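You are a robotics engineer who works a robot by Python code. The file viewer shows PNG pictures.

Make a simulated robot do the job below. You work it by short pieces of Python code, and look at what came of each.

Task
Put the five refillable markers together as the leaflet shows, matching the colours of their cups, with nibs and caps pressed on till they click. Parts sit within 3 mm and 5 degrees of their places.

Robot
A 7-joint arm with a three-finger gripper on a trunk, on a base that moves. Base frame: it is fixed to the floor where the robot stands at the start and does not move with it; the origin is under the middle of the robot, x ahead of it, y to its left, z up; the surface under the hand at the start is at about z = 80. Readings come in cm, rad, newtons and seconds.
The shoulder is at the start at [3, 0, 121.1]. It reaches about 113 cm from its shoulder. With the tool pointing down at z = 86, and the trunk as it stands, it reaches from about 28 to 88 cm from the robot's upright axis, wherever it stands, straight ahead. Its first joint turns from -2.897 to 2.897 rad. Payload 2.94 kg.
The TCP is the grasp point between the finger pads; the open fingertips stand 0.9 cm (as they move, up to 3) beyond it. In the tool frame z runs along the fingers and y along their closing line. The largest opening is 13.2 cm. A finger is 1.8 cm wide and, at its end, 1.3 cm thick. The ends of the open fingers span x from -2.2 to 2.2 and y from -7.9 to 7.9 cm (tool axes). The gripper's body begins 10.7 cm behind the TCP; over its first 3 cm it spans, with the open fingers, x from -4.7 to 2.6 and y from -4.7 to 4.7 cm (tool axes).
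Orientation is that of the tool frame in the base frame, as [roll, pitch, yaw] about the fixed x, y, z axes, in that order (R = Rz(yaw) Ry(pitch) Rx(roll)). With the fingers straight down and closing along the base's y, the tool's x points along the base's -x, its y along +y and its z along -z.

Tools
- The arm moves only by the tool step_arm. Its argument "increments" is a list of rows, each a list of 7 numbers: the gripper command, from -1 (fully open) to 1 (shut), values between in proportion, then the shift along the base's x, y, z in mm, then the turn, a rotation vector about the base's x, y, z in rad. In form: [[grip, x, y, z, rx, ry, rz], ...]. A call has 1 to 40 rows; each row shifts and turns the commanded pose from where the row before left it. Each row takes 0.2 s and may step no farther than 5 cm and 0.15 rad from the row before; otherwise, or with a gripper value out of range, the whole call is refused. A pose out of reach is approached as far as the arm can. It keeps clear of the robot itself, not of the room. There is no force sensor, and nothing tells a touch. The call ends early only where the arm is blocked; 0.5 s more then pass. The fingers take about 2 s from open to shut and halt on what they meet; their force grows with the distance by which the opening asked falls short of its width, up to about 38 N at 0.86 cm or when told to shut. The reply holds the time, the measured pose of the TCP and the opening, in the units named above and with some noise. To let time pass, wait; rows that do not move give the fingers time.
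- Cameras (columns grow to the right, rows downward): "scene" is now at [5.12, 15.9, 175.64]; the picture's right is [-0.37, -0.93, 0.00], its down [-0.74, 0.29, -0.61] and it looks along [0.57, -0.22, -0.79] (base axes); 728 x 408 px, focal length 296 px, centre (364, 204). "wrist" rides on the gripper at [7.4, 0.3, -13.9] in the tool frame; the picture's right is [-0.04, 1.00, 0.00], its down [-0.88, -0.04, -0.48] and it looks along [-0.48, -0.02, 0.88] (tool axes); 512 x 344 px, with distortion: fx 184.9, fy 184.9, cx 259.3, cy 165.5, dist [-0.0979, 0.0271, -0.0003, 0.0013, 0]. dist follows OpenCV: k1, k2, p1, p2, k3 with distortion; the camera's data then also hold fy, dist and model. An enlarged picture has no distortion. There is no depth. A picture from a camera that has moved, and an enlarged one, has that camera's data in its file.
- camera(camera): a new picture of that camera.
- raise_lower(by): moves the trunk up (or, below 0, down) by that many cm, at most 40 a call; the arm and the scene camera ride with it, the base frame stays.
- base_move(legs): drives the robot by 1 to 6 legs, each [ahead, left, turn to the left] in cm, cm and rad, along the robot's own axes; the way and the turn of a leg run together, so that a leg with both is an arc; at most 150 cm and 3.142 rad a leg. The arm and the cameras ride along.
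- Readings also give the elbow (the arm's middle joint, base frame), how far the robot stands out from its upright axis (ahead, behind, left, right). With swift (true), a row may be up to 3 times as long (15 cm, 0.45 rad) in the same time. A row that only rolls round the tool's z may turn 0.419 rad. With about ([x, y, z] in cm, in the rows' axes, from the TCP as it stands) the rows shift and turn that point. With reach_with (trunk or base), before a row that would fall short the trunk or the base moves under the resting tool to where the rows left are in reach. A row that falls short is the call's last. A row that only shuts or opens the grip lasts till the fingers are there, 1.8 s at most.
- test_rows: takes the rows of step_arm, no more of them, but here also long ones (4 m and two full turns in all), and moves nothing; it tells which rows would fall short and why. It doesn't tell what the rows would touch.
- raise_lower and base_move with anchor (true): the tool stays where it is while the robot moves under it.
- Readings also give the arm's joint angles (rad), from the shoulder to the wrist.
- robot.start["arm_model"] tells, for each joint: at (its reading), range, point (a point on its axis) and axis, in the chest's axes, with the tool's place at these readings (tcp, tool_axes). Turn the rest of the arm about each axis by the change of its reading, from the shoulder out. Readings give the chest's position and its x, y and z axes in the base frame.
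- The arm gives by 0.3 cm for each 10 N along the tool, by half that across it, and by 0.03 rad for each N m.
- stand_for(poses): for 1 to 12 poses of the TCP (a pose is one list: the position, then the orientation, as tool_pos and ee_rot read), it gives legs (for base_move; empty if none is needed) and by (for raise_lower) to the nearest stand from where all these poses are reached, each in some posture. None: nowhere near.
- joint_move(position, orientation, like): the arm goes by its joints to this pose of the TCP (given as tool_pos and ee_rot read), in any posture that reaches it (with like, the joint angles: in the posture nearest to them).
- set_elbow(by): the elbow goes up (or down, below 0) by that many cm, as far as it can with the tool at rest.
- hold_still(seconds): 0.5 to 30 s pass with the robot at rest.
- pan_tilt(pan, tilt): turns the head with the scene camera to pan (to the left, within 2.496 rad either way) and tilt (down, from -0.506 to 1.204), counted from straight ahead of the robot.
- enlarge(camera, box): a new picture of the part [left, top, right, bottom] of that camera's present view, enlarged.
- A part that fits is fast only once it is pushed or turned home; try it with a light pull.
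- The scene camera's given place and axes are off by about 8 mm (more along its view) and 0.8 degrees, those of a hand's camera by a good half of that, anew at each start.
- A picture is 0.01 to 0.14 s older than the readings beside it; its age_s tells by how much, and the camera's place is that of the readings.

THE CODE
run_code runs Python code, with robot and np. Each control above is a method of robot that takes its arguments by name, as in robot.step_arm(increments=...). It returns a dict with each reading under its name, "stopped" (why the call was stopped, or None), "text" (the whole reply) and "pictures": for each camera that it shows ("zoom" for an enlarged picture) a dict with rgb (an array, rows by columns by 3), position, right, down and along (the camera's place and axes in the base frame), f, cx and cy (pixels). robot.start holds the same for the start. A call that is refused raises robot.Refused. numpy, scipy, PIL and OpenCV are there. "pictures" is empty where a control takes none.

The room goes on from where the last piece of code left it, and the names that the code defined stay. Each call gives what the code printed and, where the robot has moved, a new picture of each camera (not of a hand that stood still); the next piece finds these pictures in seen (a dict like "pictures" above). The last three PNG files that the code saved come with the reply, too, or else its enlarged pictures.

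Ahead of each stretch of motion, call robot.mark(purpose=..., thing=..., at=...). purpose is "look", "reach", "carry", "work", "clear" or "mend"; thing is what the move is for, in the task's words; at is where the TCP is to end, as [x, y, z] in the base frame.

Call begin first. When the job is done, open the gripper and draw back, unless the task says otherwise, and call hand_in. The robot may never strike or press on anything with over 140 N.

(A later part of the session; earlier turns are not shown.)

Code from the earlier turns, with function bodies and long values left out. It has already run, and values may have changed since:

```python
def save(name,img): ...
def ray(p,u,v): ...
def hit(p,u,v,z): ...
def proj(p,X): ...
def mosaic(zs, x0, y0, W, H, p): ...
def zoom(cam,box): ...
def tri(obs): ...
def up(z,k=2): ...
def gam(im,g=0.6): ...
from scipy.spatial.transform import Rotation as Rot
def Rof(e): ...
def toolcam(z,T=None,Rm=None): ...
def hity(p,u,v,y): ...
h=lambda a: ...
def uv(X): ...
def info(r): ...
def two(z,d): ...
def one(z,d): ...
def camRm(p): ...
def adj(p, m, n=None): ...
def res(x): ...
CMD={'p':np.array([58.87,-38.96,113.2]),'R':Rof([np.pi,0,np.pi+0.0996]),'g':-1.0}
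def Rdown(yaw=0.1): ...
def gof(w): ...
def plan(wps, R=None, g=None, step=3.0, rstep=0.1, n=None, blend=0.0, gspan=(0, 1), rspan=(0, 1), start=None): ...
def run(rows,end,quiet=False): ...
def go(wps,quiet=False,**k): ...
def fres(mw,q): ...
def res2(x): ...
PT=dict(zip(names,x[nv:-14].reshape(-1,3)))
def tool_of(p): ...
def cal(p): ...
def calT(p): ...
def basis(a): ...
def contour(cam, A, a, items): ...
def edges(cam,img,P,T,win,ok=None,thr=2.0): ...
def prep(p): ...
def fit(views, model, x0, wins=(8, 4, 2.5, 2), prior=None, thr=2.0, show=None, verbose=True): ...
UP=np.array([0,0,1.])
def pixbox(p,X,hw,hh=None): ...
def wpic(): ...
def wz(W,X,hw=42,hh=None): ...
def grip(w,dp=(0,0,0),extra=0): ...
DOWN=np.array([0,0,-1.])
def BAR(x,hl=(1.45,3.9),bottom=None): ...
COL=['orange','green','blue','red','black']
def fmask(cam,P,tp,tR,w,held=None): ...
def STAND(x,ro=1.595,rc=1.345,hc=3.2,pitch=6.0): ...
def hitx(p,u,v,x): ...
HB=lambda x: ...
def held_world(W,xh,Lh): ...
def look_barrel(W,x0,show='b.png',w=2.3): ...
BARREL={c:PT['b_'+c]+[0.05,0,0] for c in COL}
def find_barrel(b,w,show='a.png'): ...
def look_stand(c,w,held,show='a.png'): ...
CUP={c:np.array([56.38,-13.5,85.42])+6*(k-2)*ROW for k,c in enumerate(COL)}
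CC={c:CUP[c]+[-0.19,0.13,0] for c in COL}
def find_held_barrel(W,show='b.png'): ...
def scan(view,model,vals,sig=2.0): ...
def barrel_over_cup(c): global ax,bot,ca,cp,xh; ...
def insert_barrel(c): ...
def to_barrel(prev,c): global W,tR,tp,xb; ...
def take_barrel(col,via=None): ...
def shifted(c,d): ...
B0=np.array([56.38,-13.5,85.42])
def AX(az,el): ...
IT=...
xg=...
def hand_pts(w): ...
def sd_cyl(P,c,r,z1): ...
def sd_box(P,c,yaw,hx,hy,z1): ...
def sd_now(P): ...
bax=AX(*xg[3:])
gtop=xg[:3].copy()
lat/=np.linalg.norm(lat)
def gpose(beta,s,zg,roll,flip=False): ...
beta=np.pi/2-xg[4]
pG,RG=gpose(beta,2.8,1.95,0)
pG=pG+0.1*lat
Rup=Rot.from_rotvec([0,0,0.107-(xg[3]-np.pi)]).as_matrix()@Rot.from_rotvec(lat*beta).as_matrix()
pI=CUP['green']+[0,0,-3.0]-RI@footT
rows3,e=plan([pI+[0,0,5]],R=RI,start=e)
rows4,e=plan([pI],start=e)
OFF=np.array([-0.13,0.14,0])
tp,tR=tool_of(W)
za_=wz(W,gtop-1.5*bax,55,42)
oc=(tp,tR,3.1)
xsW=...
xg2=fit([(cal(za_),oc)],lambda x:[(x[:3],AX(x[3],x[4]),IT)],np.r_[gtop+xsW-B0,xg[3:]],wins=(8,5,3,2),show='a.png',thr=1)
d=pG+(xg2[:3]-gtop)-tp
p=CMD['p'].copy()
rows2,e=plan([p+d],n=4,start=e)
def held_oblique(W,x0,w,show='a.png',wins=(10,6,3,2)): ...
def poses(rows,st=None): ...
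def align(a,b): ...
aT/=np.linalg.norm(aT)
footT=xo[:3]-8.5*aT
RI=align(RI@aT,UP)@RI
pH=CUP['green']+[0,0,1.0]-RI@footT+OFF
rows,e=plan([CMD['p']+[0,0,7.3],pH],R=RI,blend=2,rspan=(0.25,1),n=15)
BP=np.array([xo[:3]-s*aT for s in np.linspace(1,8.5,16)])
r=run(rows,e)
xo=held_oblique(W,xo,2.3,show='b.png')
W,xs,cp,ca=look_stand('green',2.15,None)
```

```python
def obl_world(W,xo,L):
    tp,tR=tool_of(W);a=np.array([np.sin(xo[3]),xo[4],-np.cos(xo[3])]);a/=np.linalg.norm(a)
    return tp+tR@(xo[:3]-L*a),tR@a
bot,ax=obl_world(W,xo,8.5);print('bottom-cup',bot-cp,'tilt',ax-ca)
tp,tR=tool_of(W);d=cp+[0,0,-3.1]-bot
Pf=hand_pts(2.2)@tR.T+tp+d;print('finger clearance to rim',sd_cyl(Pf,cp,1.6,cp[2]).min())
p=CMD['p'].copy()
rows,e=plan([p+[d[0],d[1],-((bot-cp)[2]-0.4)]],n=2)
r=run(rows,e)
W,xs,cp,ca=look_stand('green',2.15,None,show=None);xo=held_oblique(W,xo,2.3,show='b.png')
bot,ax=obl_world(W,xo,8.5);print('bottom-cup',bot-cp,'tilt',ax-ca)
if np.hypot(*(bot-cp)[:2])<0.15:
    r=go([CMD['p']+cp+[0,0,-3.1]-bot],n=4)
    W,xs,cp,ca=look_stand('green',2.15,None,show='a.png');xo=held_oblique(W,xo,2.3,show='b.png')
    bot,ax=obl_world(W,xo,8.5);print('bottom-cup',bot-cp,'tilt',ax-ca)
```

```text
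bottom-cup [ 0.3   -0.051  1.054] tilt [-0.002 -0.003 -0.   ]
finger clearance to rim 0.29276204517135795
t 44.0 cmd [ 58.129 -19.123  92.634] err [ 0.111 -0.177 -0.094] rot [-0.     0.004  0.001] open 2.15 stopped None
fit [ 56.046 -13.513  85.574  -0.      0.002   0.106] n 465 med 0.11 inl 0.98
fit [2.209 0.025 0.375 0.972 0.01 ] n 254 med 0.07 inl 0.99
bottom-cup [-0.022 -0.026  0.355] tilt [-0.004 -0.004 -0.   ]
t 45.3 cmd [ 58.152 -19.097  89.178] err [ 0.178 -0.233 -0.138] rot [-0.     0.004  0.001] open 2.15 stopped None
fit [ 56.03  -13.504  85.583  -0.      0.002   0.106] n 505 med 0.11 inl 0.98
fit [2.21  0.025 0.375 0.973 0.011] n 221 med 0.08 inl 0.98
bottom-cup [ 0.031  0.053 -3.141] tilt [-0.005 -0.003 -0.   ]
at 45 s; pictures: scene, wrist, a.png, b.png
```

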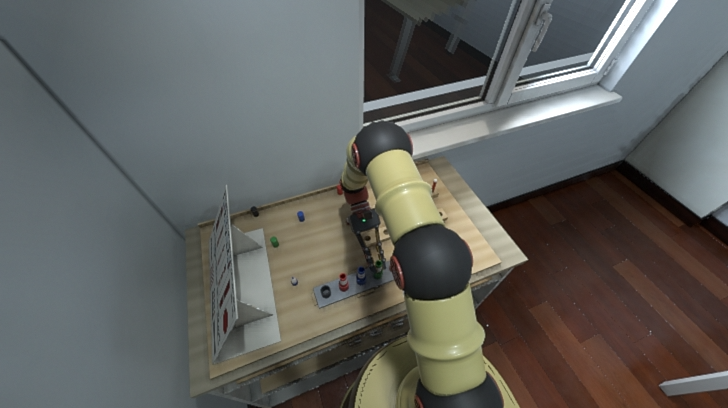

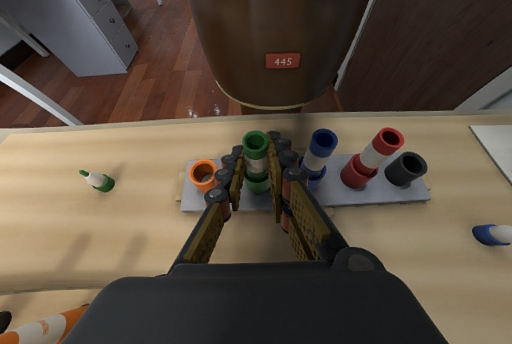

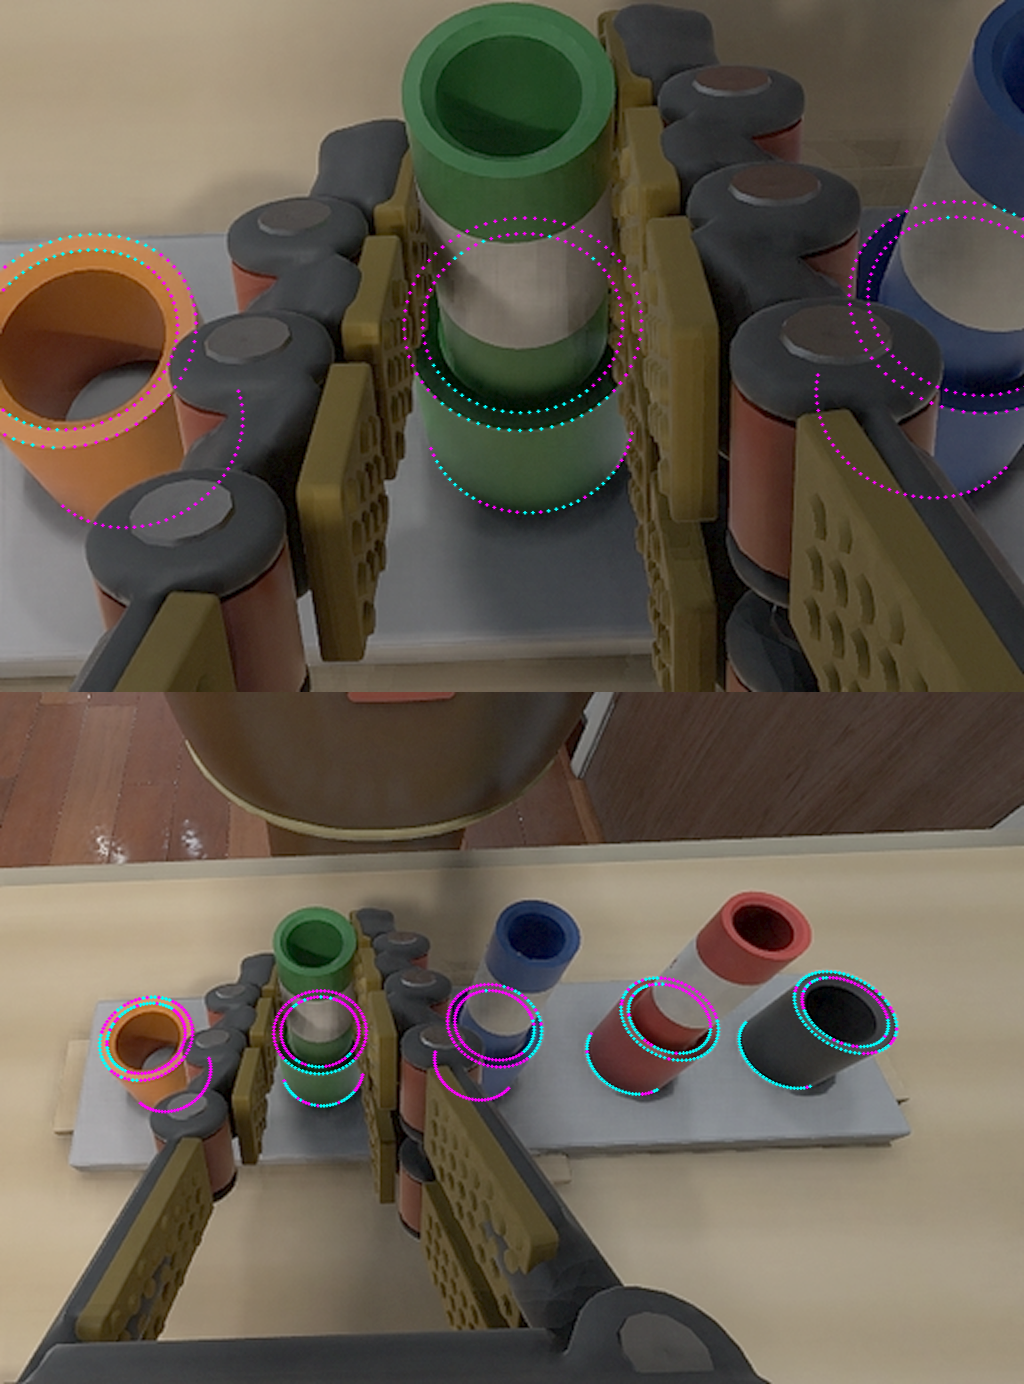

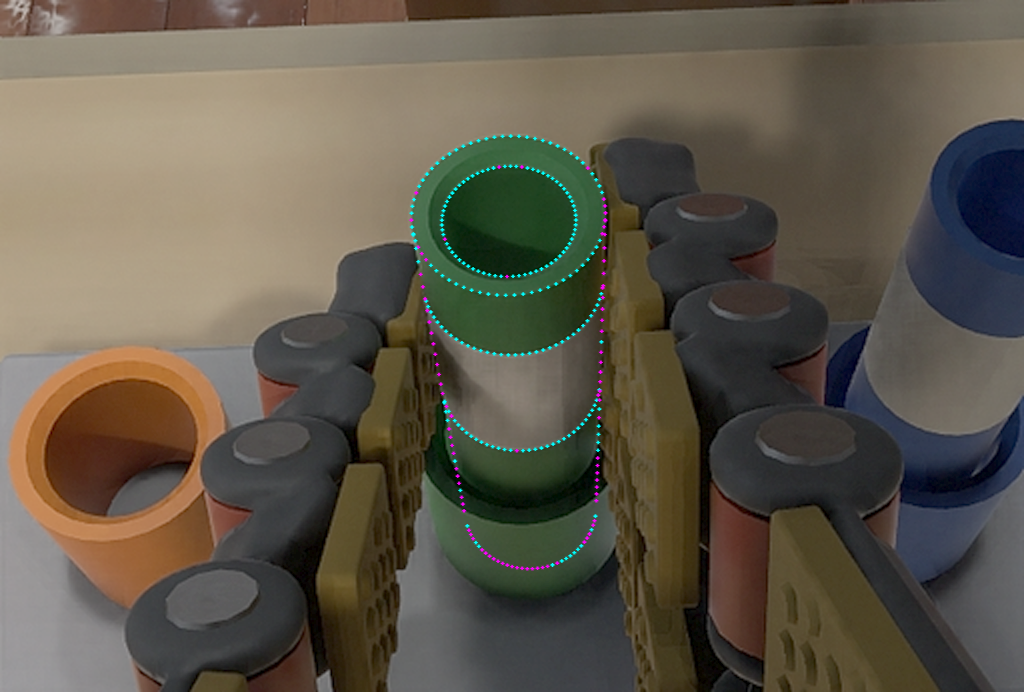

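```python
robot.mark(purpose='clear',thing='green barrel',at=list(CMD['p']+[3,0,6]))
r=run([[gof(4.0),0,0,0,0,0,0]],{'g':gof(4.0)})
b=BARREL['orange'];p=CMD['p'].copy()
robot.mark(purpose='reach',thing='orange barrel',at=[b[0],b[1],88.1])
rows,e=plan([p+[3.5,0.37,7.5],[b[0]-.1,b[1]+.1,97.3],[b[0]-.1,b[1]+.1,94.0]],R=Rdown(0.103),blend=2.5,n=13,rspan=(0.15,0.9))
print(max(np.linalg.norm(r_[4:]) for r_ in rows))
def sd_b(P): return np.min([sd_cyl(P,CUP[c],1.15,90.75) for c in ('blue','red','green')]+[sd_cyl(P,BARREL[c],1.15,89.5) for c in ('orange','black')],0)
cl=[round(sd_b(hand_pts(4.0)@Rm.T+q-OFF).min(),2) for q,Rm in poses(rows)];print(cl)
assert min(cl)>0.3
r=run(rows,e)
W,xb,tp,tR=find_barrel(b+[0,0,.07],4.0)
```

```text
t 46.2 cmd [ 58.152 -19.097  89.178] err [ 0.208 -0.283 -0.148] rot [ 0.     0.001 -0.001] open 3.98 stopped None
0.12396400575340762
[np.float64(0.73), np.float64(0.73), np.float64(0.73), np.float64(0.73), np.float64(0.74), np.float64(0.75), np.float64(0.83), np.float64(1.18), np.float64(1.57), np.float64(2.26), np.float64(2.87), np.float64(3.55), np.float64(3.93), np.float64(4.36), np.float64(4.87), np.float64(5.15), np.float64(5.43), np.float64(5.77), np.float64(6.16), np.float64(6.66), np.float64(7.27), np.float64(7.66), np.float64(6.89), np.float64(6.18), np.float64(5.59), np.float64(5.11), np.float64(4.77), np.float64(4.61), np.float64(4.58), np.float64(4.62), np.float64(4.54), np.float64(4.46), np.float64(4.38), np.float64(3.9), np.float64(3.44), np.float64(3.0), np.float64(2.56), np.float64(2.13), np.float64(1.72)]
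t 50.0 cmd [ 72.575 -34.754  94.   ] err [0.105 0.024 0.01 ] rot [-0.004  0.001  0.004] open 3.98 stopped None
fit [ 72.646 -34.924  89.428   0.007   0.001] n 245 med 0.09 inl 1.0
in tool [-0.086 -0.089  4.543]
at 50 s; pictures: scene, wrist, a.png
```

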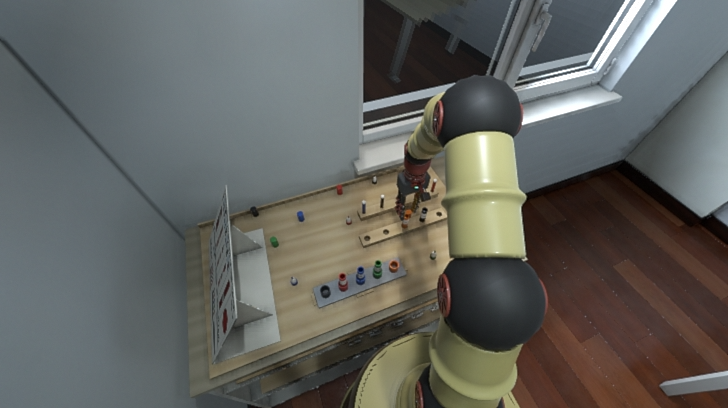

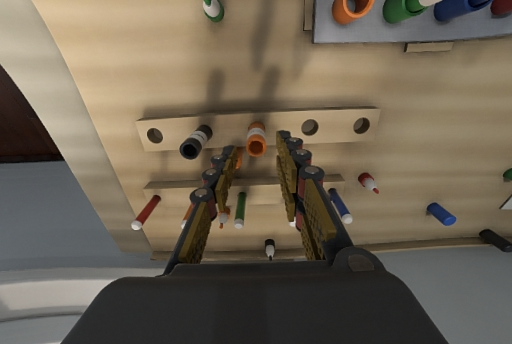

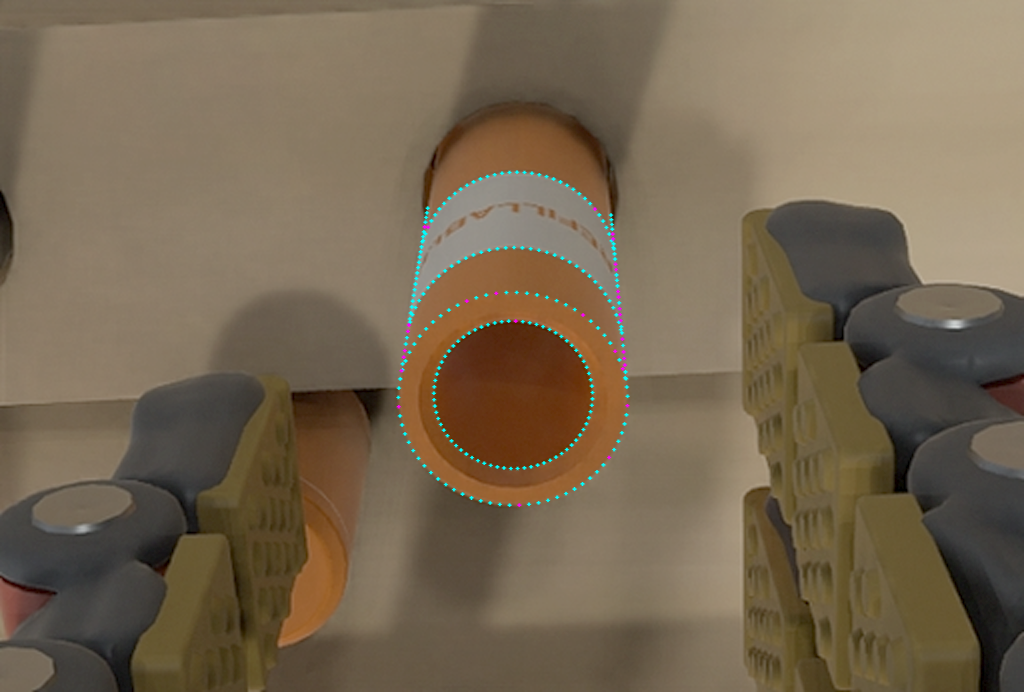

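```python
def find_held_barrel(W,show='b.png',zr=(-2.8,1.6)):
    tp,tR=tool_of(W);z=wz(W,tp+tR@[0,0,1.0],44,36);v=[(calT(z),(np.zeros(3),np.eye(3),2.3))]
    IT=[('c',0,1.1,'all'),('c',-.137,.766,'all'),('c',-1.315,1.1,'front'),('c',-3.913,1.1,'front'),('s',-0.3,-6.5,1.1,1.1)]
    z0=scan(v[0],lambda t:[([0,0.04,t],DOWN,IT[:4])],np.arange(*zr,0.04))
    return fit(v,lambda x:[(x[:3],[x[3],x[4],-1],IT)],[0,0.04,z0,0,0],show=show,thr=0.7,wins=(8,5,3,2,1.5))
def take_barrel(col,via=None):
    d=np.array([xb[0]+0.03,xb[1],xb[2]-1.4])-tp
    go([CMD['p']+[d[0],d[1],-1.2],CMD['p']+d],blend=1,step=2.2)
    r=grip(1.5)
    x1=find_held_barrel(wpic(),show=None)
    assert 1.95<r['opening']<2.3 and abs(x1[0])<0.25 and abs(x1[3])<0.04
    c=CC[col]+[0.12,0,0]
    robot.mark(purpose='carry',thing=col+' barrel',at=[c[0],c[1],89.3])
    go([CMD['p']+[0,0,1.3]],n=2)
    x2=find_held_barrel(wpic(),show='c.png')
    assert np.linalg.norm(x2[:3]-x1[:3])<0.1
    p=CMD['p'].copy()
    go([[p[0],p[1],95.4]]+(via or [])+[[c[0],c[1],95.4],[c[0],c[1],93.4]],blend=2.5,step=3.5)
    barrel_over_cup(col)
take_barrel('orange')
```

```text
t 51.2 cmd [ 72.698 -34.845  88.058] err [-0.028  0.015 -0.098] rot [-0.002  0.002  0.004] open 3.98 stopped None
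t 52.7 cmd [ 72.698 -34.845  88.058] err [-0.048 -0.005 -0.078] rot [-0.002  0.003  0.002] open 2.11 stopped None
fit [-0.009 -0.008 -1.392 -0.005 -0.013] n 193 med 0.1 inl 0.97
t 53.4 cmd [ 72.698 -34.845  89.358] err [ 0.022 -0.135 -0.018] rot [-0.002  0.003  0.002] open 2.11 stopped None
fit [-0.007 -0.007 -1.397 -0.005 -0.012] n 186 med 0.08 inl 0.99
t 55.6 cmd [ 57.592 -25.301  93.4  ] err [ 0.128 -0.029  0.03 ] rot [-0.004  0.003  0.002] open 2.11 stopped None
fit [ 56.218 -13.58   85.396  -0.001   0.005   0.107] n 736 med 0.11 inl 0.98
fit [-0.011 -0.005 -1.389 -0.006 -0.011] n 205 med 0.08 inl 0.99
bottom-cup [-0.016  0.115  0.89 ] tilt [ 0.007 -0.009 -0.   ]
at 56 s; pictures: scene, wrist, c.png, a.png, b.png
```

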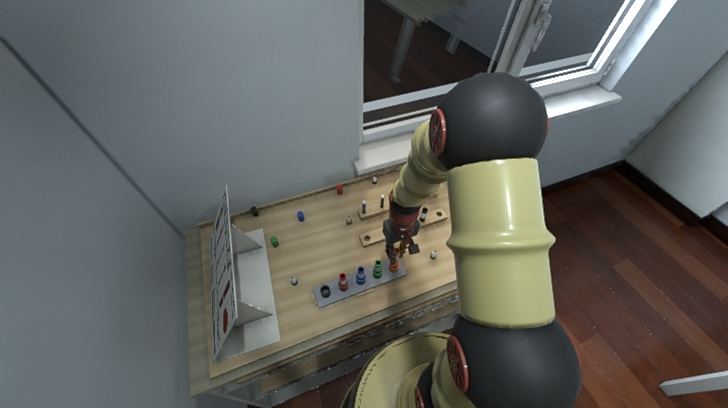

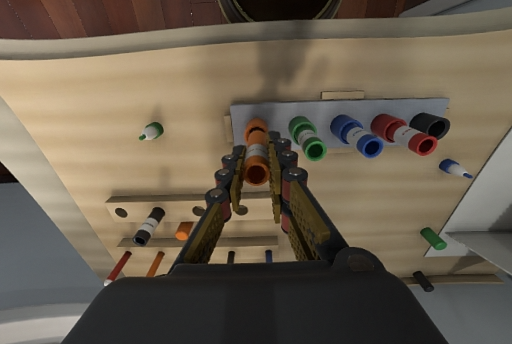

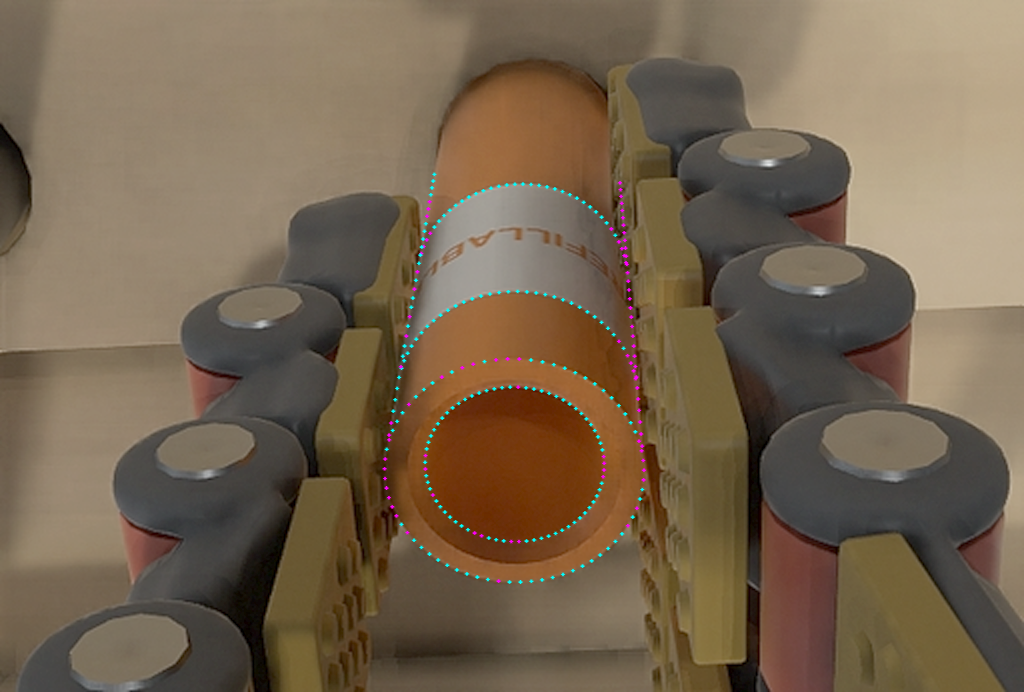

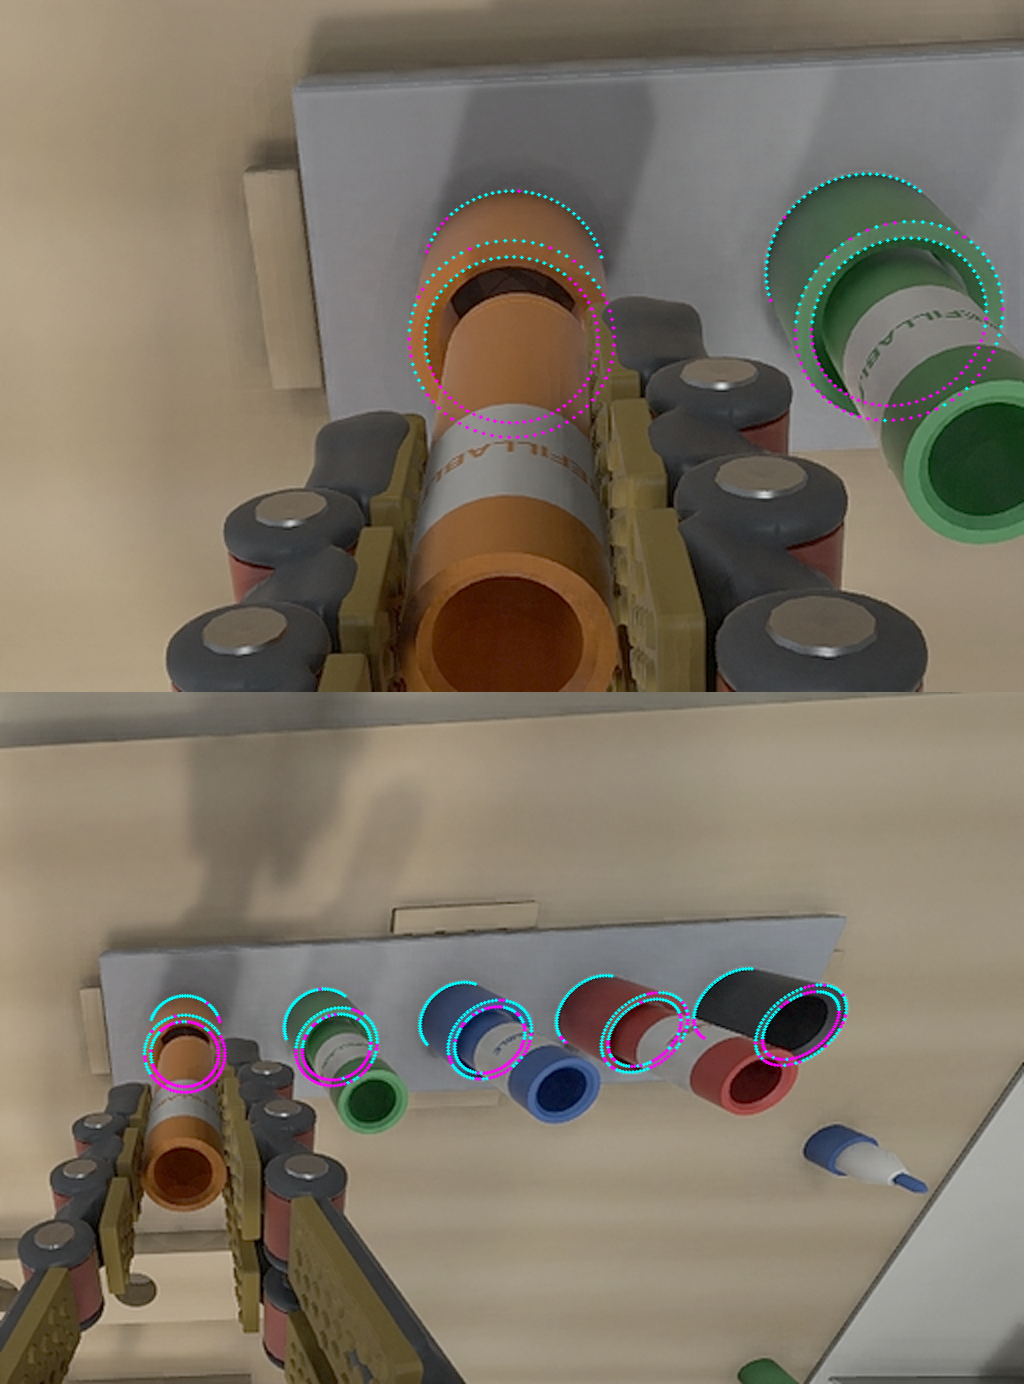

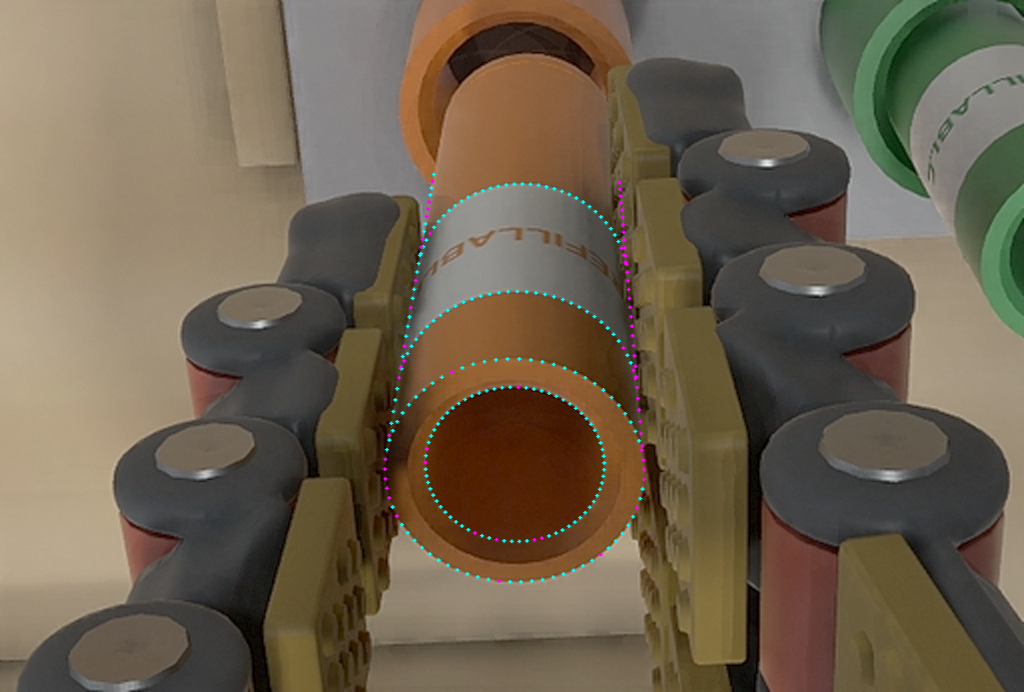

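```python
if insert_barrel('orange'): to_barrel('orange','black')
```

```text
t 57.9 cmd [ 57.608 -25.416  89.34 ] err [ 0.002 -0.154 -0.07 ] rot [-0.002  0.002  0.002] open 2.11 stopped None
fit [ 56.369 -13.578  85.418  -0.001   0.002   0.107] n 619 med 0.11 inl 0.98
fit [-0.008 -0.004 -1.393 -0.005 -0.011] n 195 med 0.09 inl 0.98
bottom-cup [-0.05  -0.054 -3.22 ] tilt [ 0.006 -0.011 -0.   ]
t 58.9 cmd [ 57.608 -25.416  89.34 ] err [ 0.052 -0.184 -0.06 ] rot [-0.002  0.003  0.002] open 4.21 stopped None
t 62.5 cmd [ 73.349 -42.197  94.   ] err [-0.009 -0.213 -0.09 ] rot [-0.002  0.003  0.002] open 4.21 stopped None
fit [ 73.506 -42.475  89.426   0.006   0.002] n 237 med 0.08 inl 0.98
in tool [-0.184 -0.003  4.504]
at 63 s; pictures: scene, wrist, b.png, a.png
```

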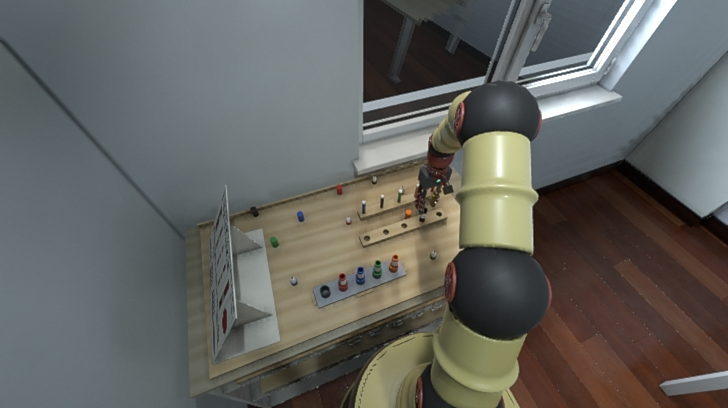

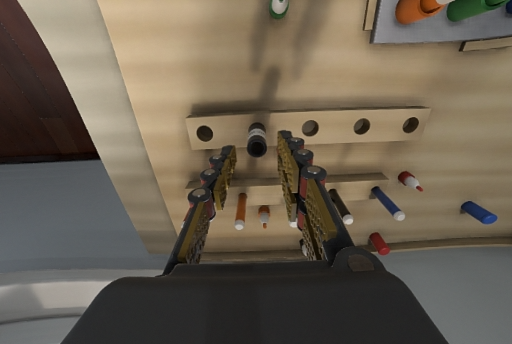

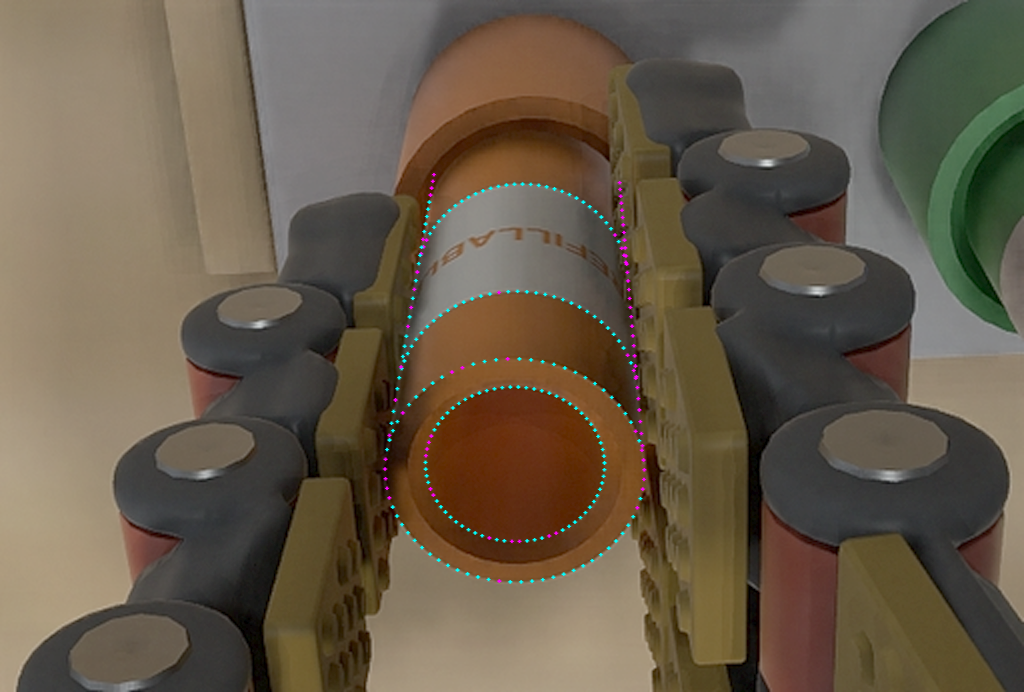

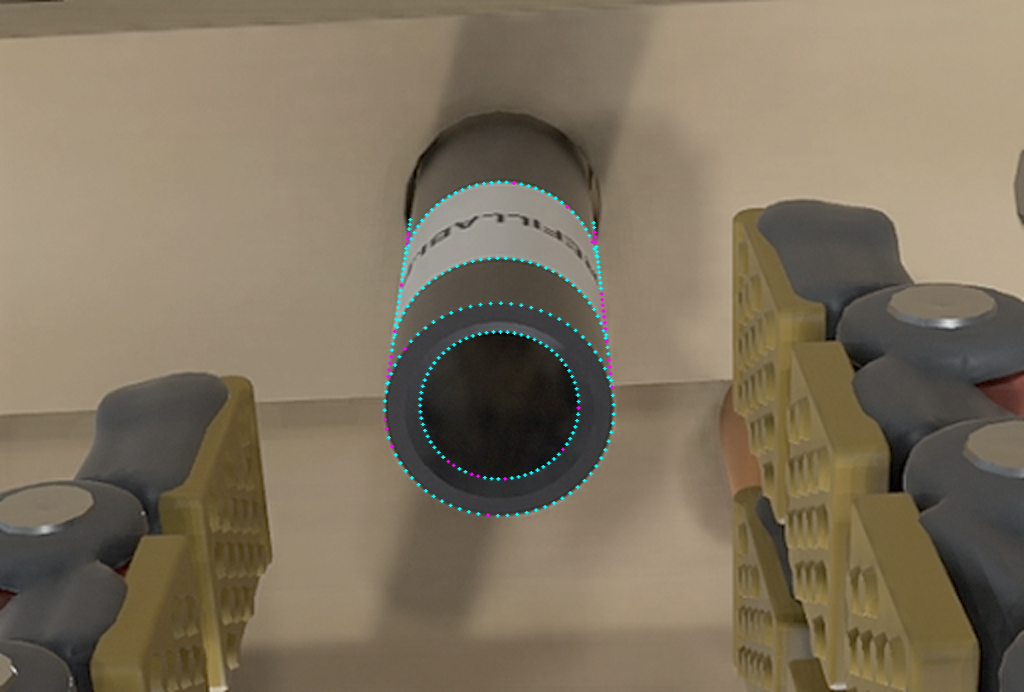

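```python
take_barrel('black',via=[[61.0,-4.0,95.4]])
```

```text
t 63.8 cmd [ 73.553 -42.181  88.096] err [-0.003 -0.189 -0.146] rot [-0.002  0.003  0.002] open 4.21 stopped None
t 65.5 cmd [ 73.553 -42.181  88.096] err [ 0.017 -0.139 -0.176] rot [-0.001  0.003  0.002] open 2.13 stopped None
fit [ 0.031  0.048 -1.462 -0.001  0.002] n 202 med 0.09 inl 1.0
t 66.5 cmd [ 73.553 -42.181  89.396] err [ 0.077 -0.079 -0.056] rot [-0.001  0.003  0.002] open 2.13 stopped None
fit [ 0.029  0.049 -1.461 -0.001  0.002] n 201 med 0.08 inl 0.99
t 71.3 cmd [55.028 -1.439 93.4  ] err [ 0.002 -0.121 -0.02 ] rot [-0.002  0.003  0.002] open 2.13 stopped None
fit [ 56.379 -13.513  85.454  -0.      0.002   0.109] n 725 med 0.12 inl 0.99
fit [ 0.019  0.052 -1.444 -0.002  0.003] n 198 med 0.1 inl 0.99
bottom-cup [-0.059 -0.057  0.936] tilt [ 0.002  0.002 -0.   ]
at 71 s; pictures: scene, wrist, c.png, a.png, b.png
```

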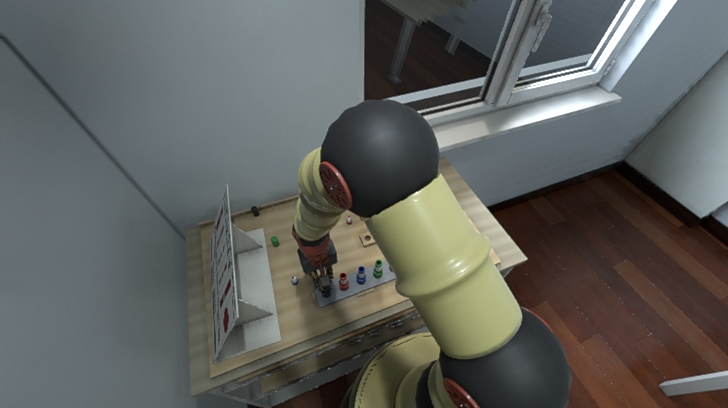

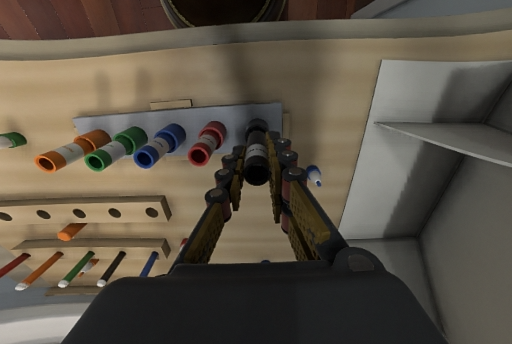

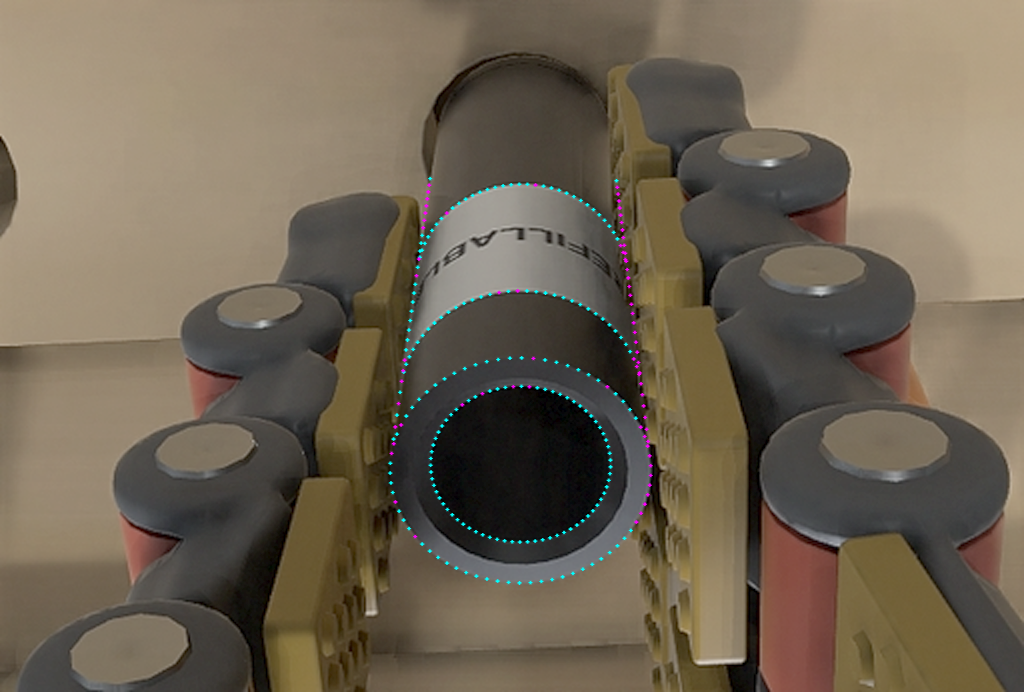

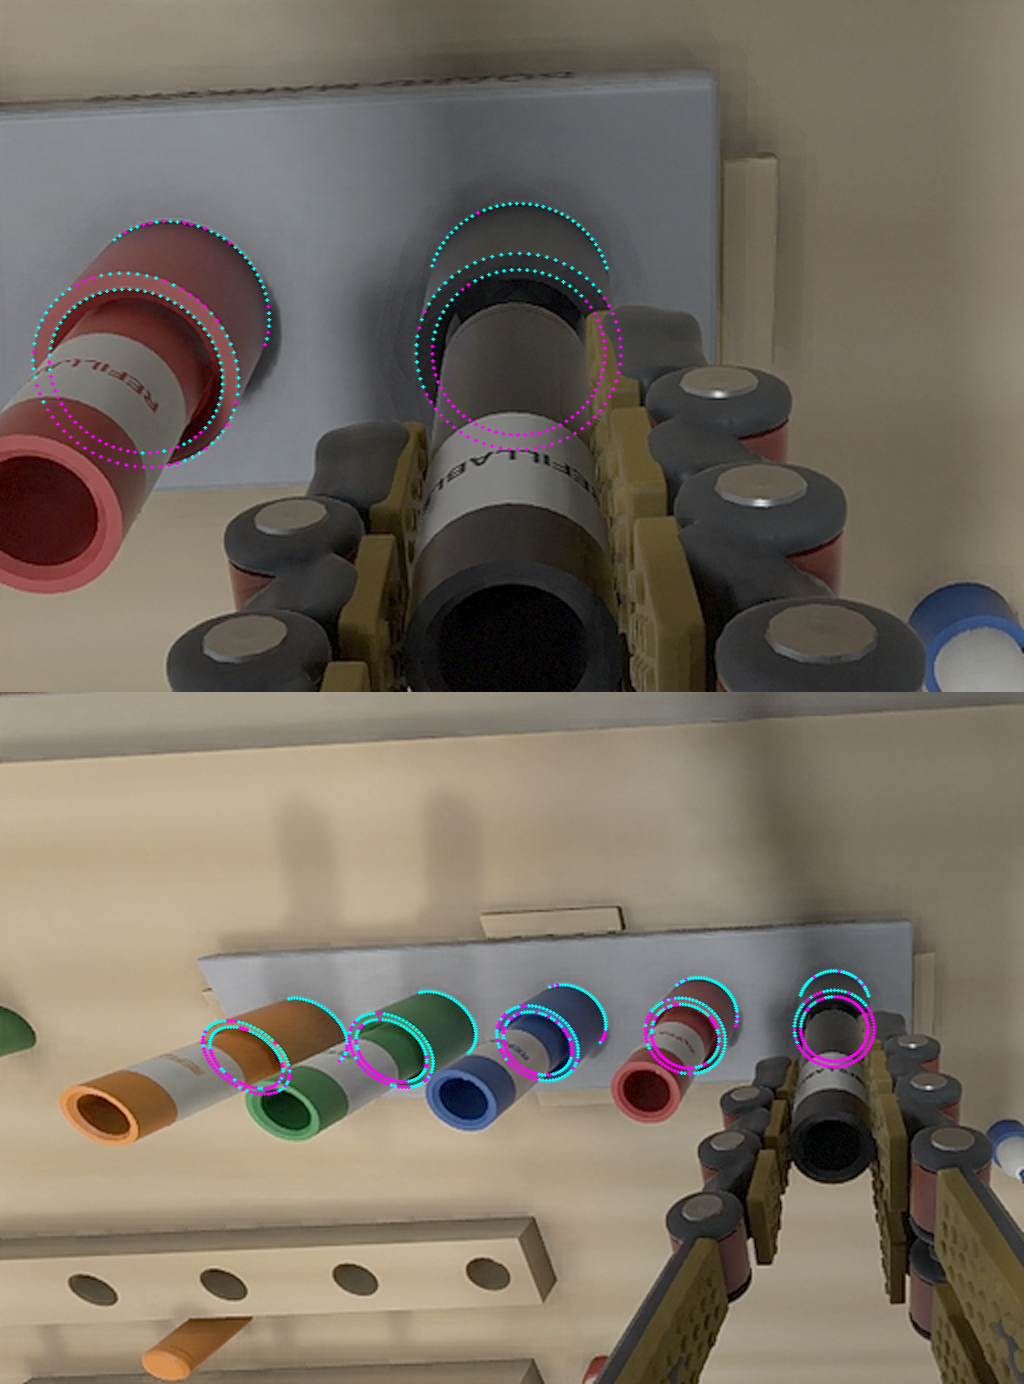

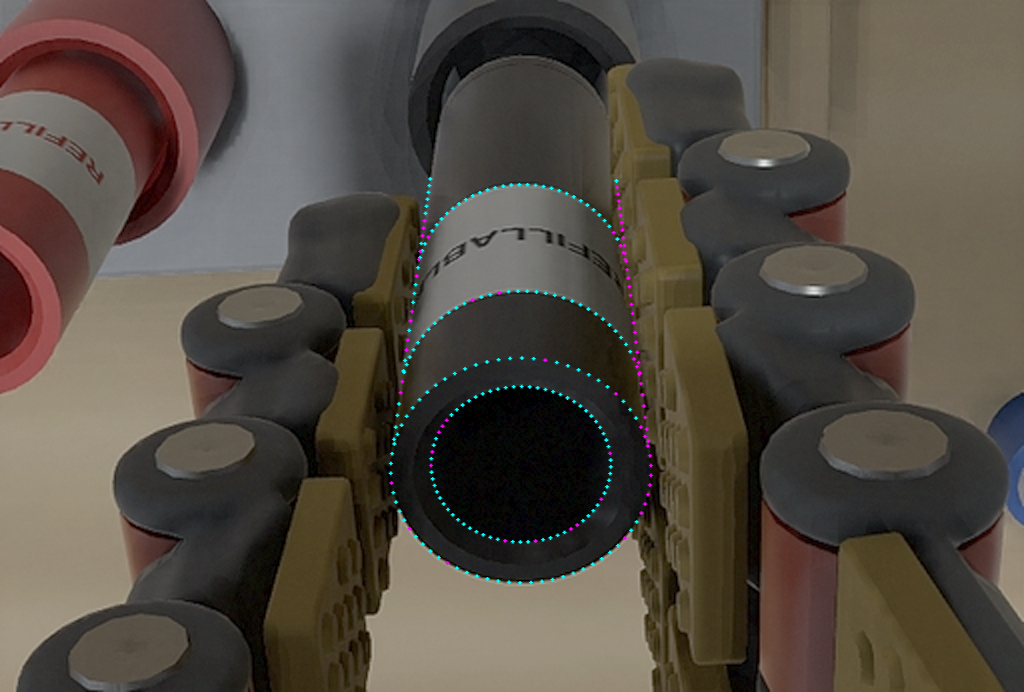

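```python
REF={c:PT['r_'+c]+[0.05,-0.08,0] for c in COL}
ok=insert_barrel('black')
if ok:
    robot.mark(purpose='clear',thing='black barrel',at=list(CMD['p']+[0,0,6]))
    r=run([[gof(3.6),0,0,0,0,0,0]],{'g':gof(3.6)})
    b=REF['blue'];p=CMD['p'].copy()
    robot.mark(purpose='reach',thing='blue refill',at=[b[0],b[1],89.0])
    r=go([[p[0],p[1],97.5],[b[0]-.05,b[1]+.14,97.3],[b[0]-.05,b[1]+.14,94.3]],blend=2.5,step=3.5)
    W=wpic();tp,tR=tool_of(W);zr=wz(W,b+[0,0,-2],42,30);zn=wz(W,PT['n_red']+[0,0,-2],42,28)
    save('a.png',gam(up(zr),.7));save('c.png',gam(up(zn),.7))
```

```text
t 73.0 cmd [55.088 -1.382 89.294] err [ 0.152 -0.198  0.036] rot [-0.002  0.002  0.002] open 2.13 stopped None
fit [ 56.255 -13.566  85.625  -0.002   0.004   0.108] n 658 med 0.12 inl 0.98
fit [ 0.023  0.052 -1.448 -0.001  0.004] n 197 med 0.12 inl 0.99
bottom-cup [-0.    -0.05  -3.115] tilt [-0.001  0.003 -0.   ]
t 73.9 cmd [55.088 -1.382 89.294] err [-0.088 -0.078 -0.054] rot [-0.004  0.003  0.002] open 3.59 stopped None
t 78.2 cmd [ 82.246 -21.745  94.3  ] err [ 0.064 -0.095 -0.29 ] rot [-0.004  0.003  0.002] open 3.59 stopped None
at 78 s; pictures: scene, wrist, b.png, a.png, c.png
```

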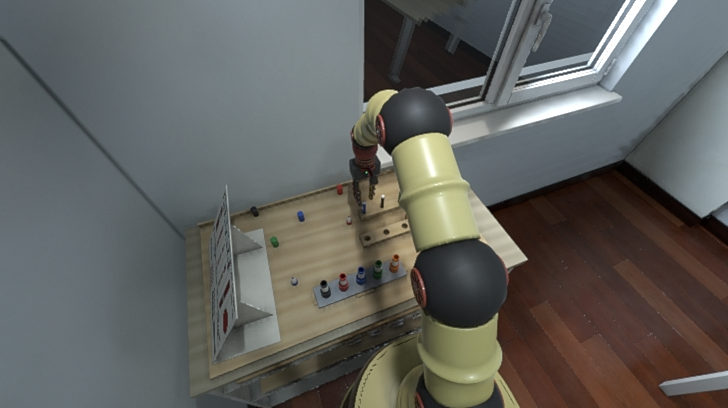

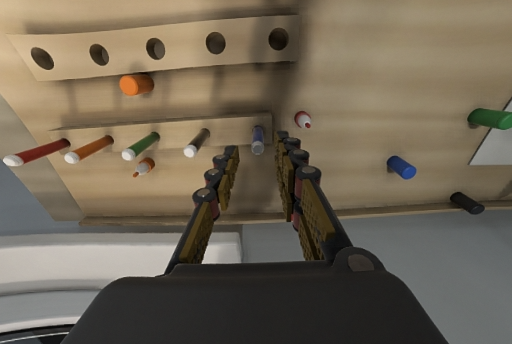

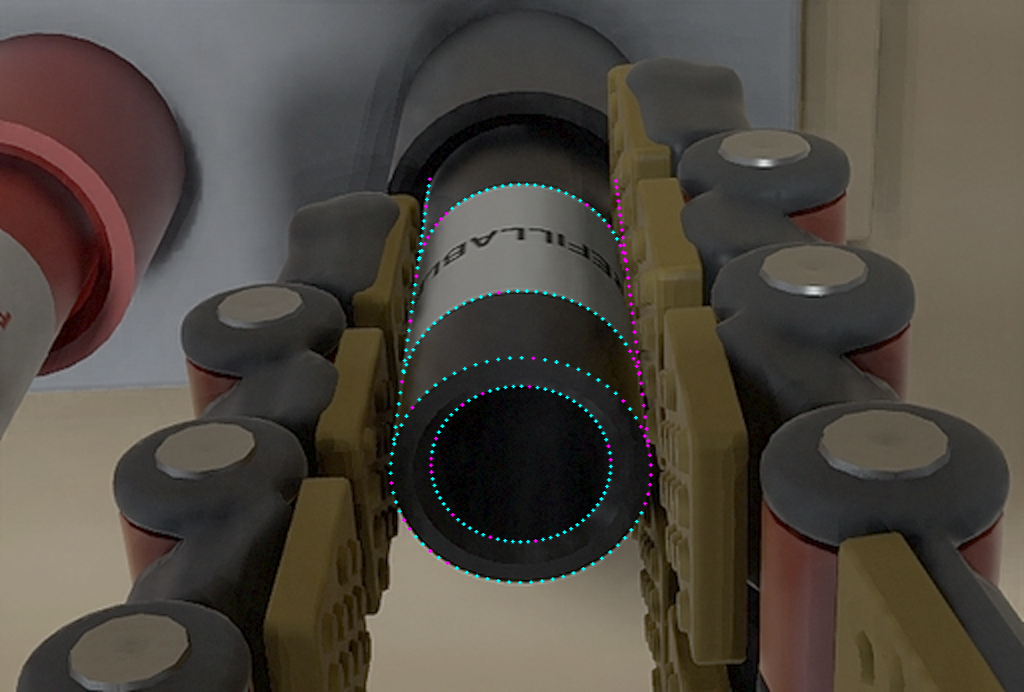

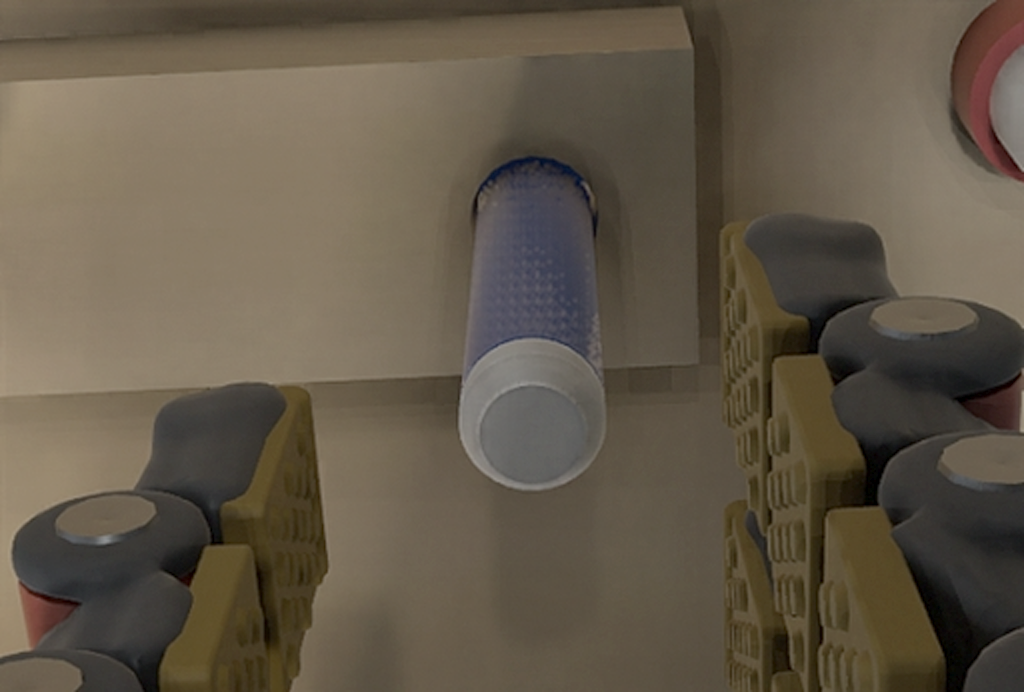

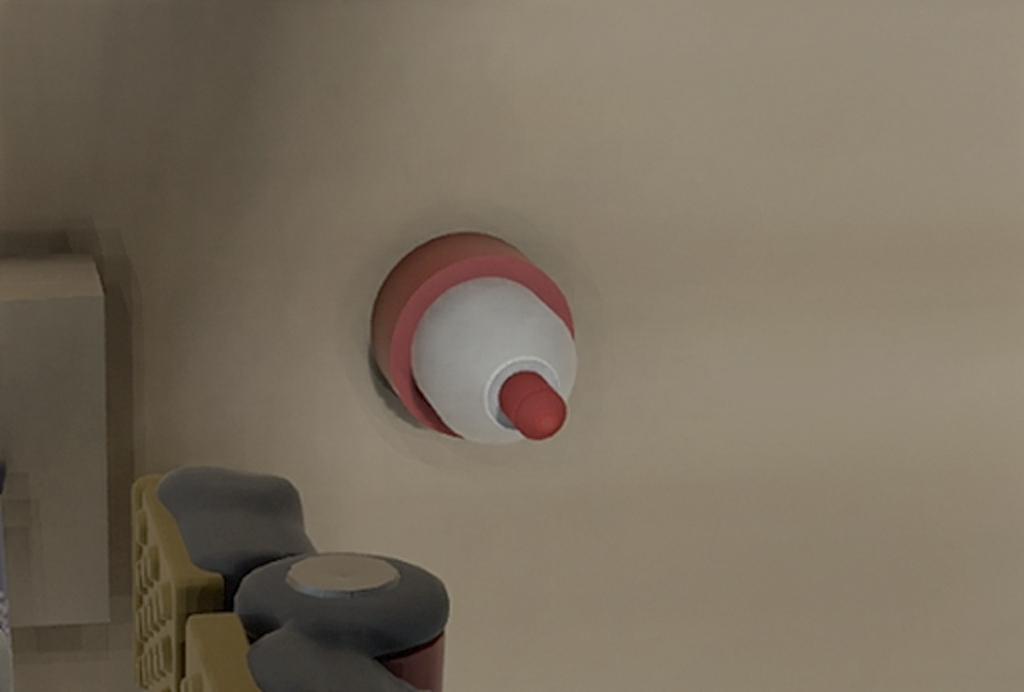

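```python
zr2=wz(W,REF['black']+[0,0,-2.5],42,30);zr3=wz(W,REF['green']+[0,0,-2.5],42,30)
def REFI(q,L=6.3): return [('c',0,q[0],'all'),('c',-q[1],q[2],'back'),('c',-q[3],q[2],'front'),('s',-q[3]-.15,-L,q[4],q[4])]
cams=[cal(zr),cal(zr2),cal(zr3)]
g0=hit(cams[0],533/2,436/2,90.04);print(g0)
save('c.png',np.vstack([gam(up(zr2),.7),gam(up(zr3),.7)]))
q0=[0.5,0.2,0.69,0.9,0.68]
xr=fit([(cams[0],(tp,tR,3.6))],lambda x:[([x[0],x[1],90.04],UP,REFI(x[2:]))],np.r_[g0[:2],q0],wins=(6,3,2,1.5),thr=1,show='a.png',prior=lambda x:(x[2:]-q0)/0.1)
RW=np.array([np.sin(.107),-np.cos(.107),0])
xr2=fit([(c,(tp,tR,3.6)) for c in cams],lambda x:[(np.array([x[0],x[1],x[2]])+7.5*k*np.array([np.sin(x[3]),-np.cos(x[3]),0]),UP,REFI(x[4:])) for k in range(3)],np.r_[xr[:2],90.04,0.107,xr[2:]],wins=(6,3,2,1.5),thr=1,show='b.png')
```

```text
[ 82.385 -21.749  90.04 ]
fit [ 82.417 -21.756   0.534   0.412   0.709   0.807   0.71 ] n 165 med 0.11 inl 0.97
fit [ 82.317 -21.761  90.142   0.109   0.525   0.258   0.695   0.678   0.694] n 450 med 0.13 inl 0.98
at 78 s; pictures: c.png, a.png
```

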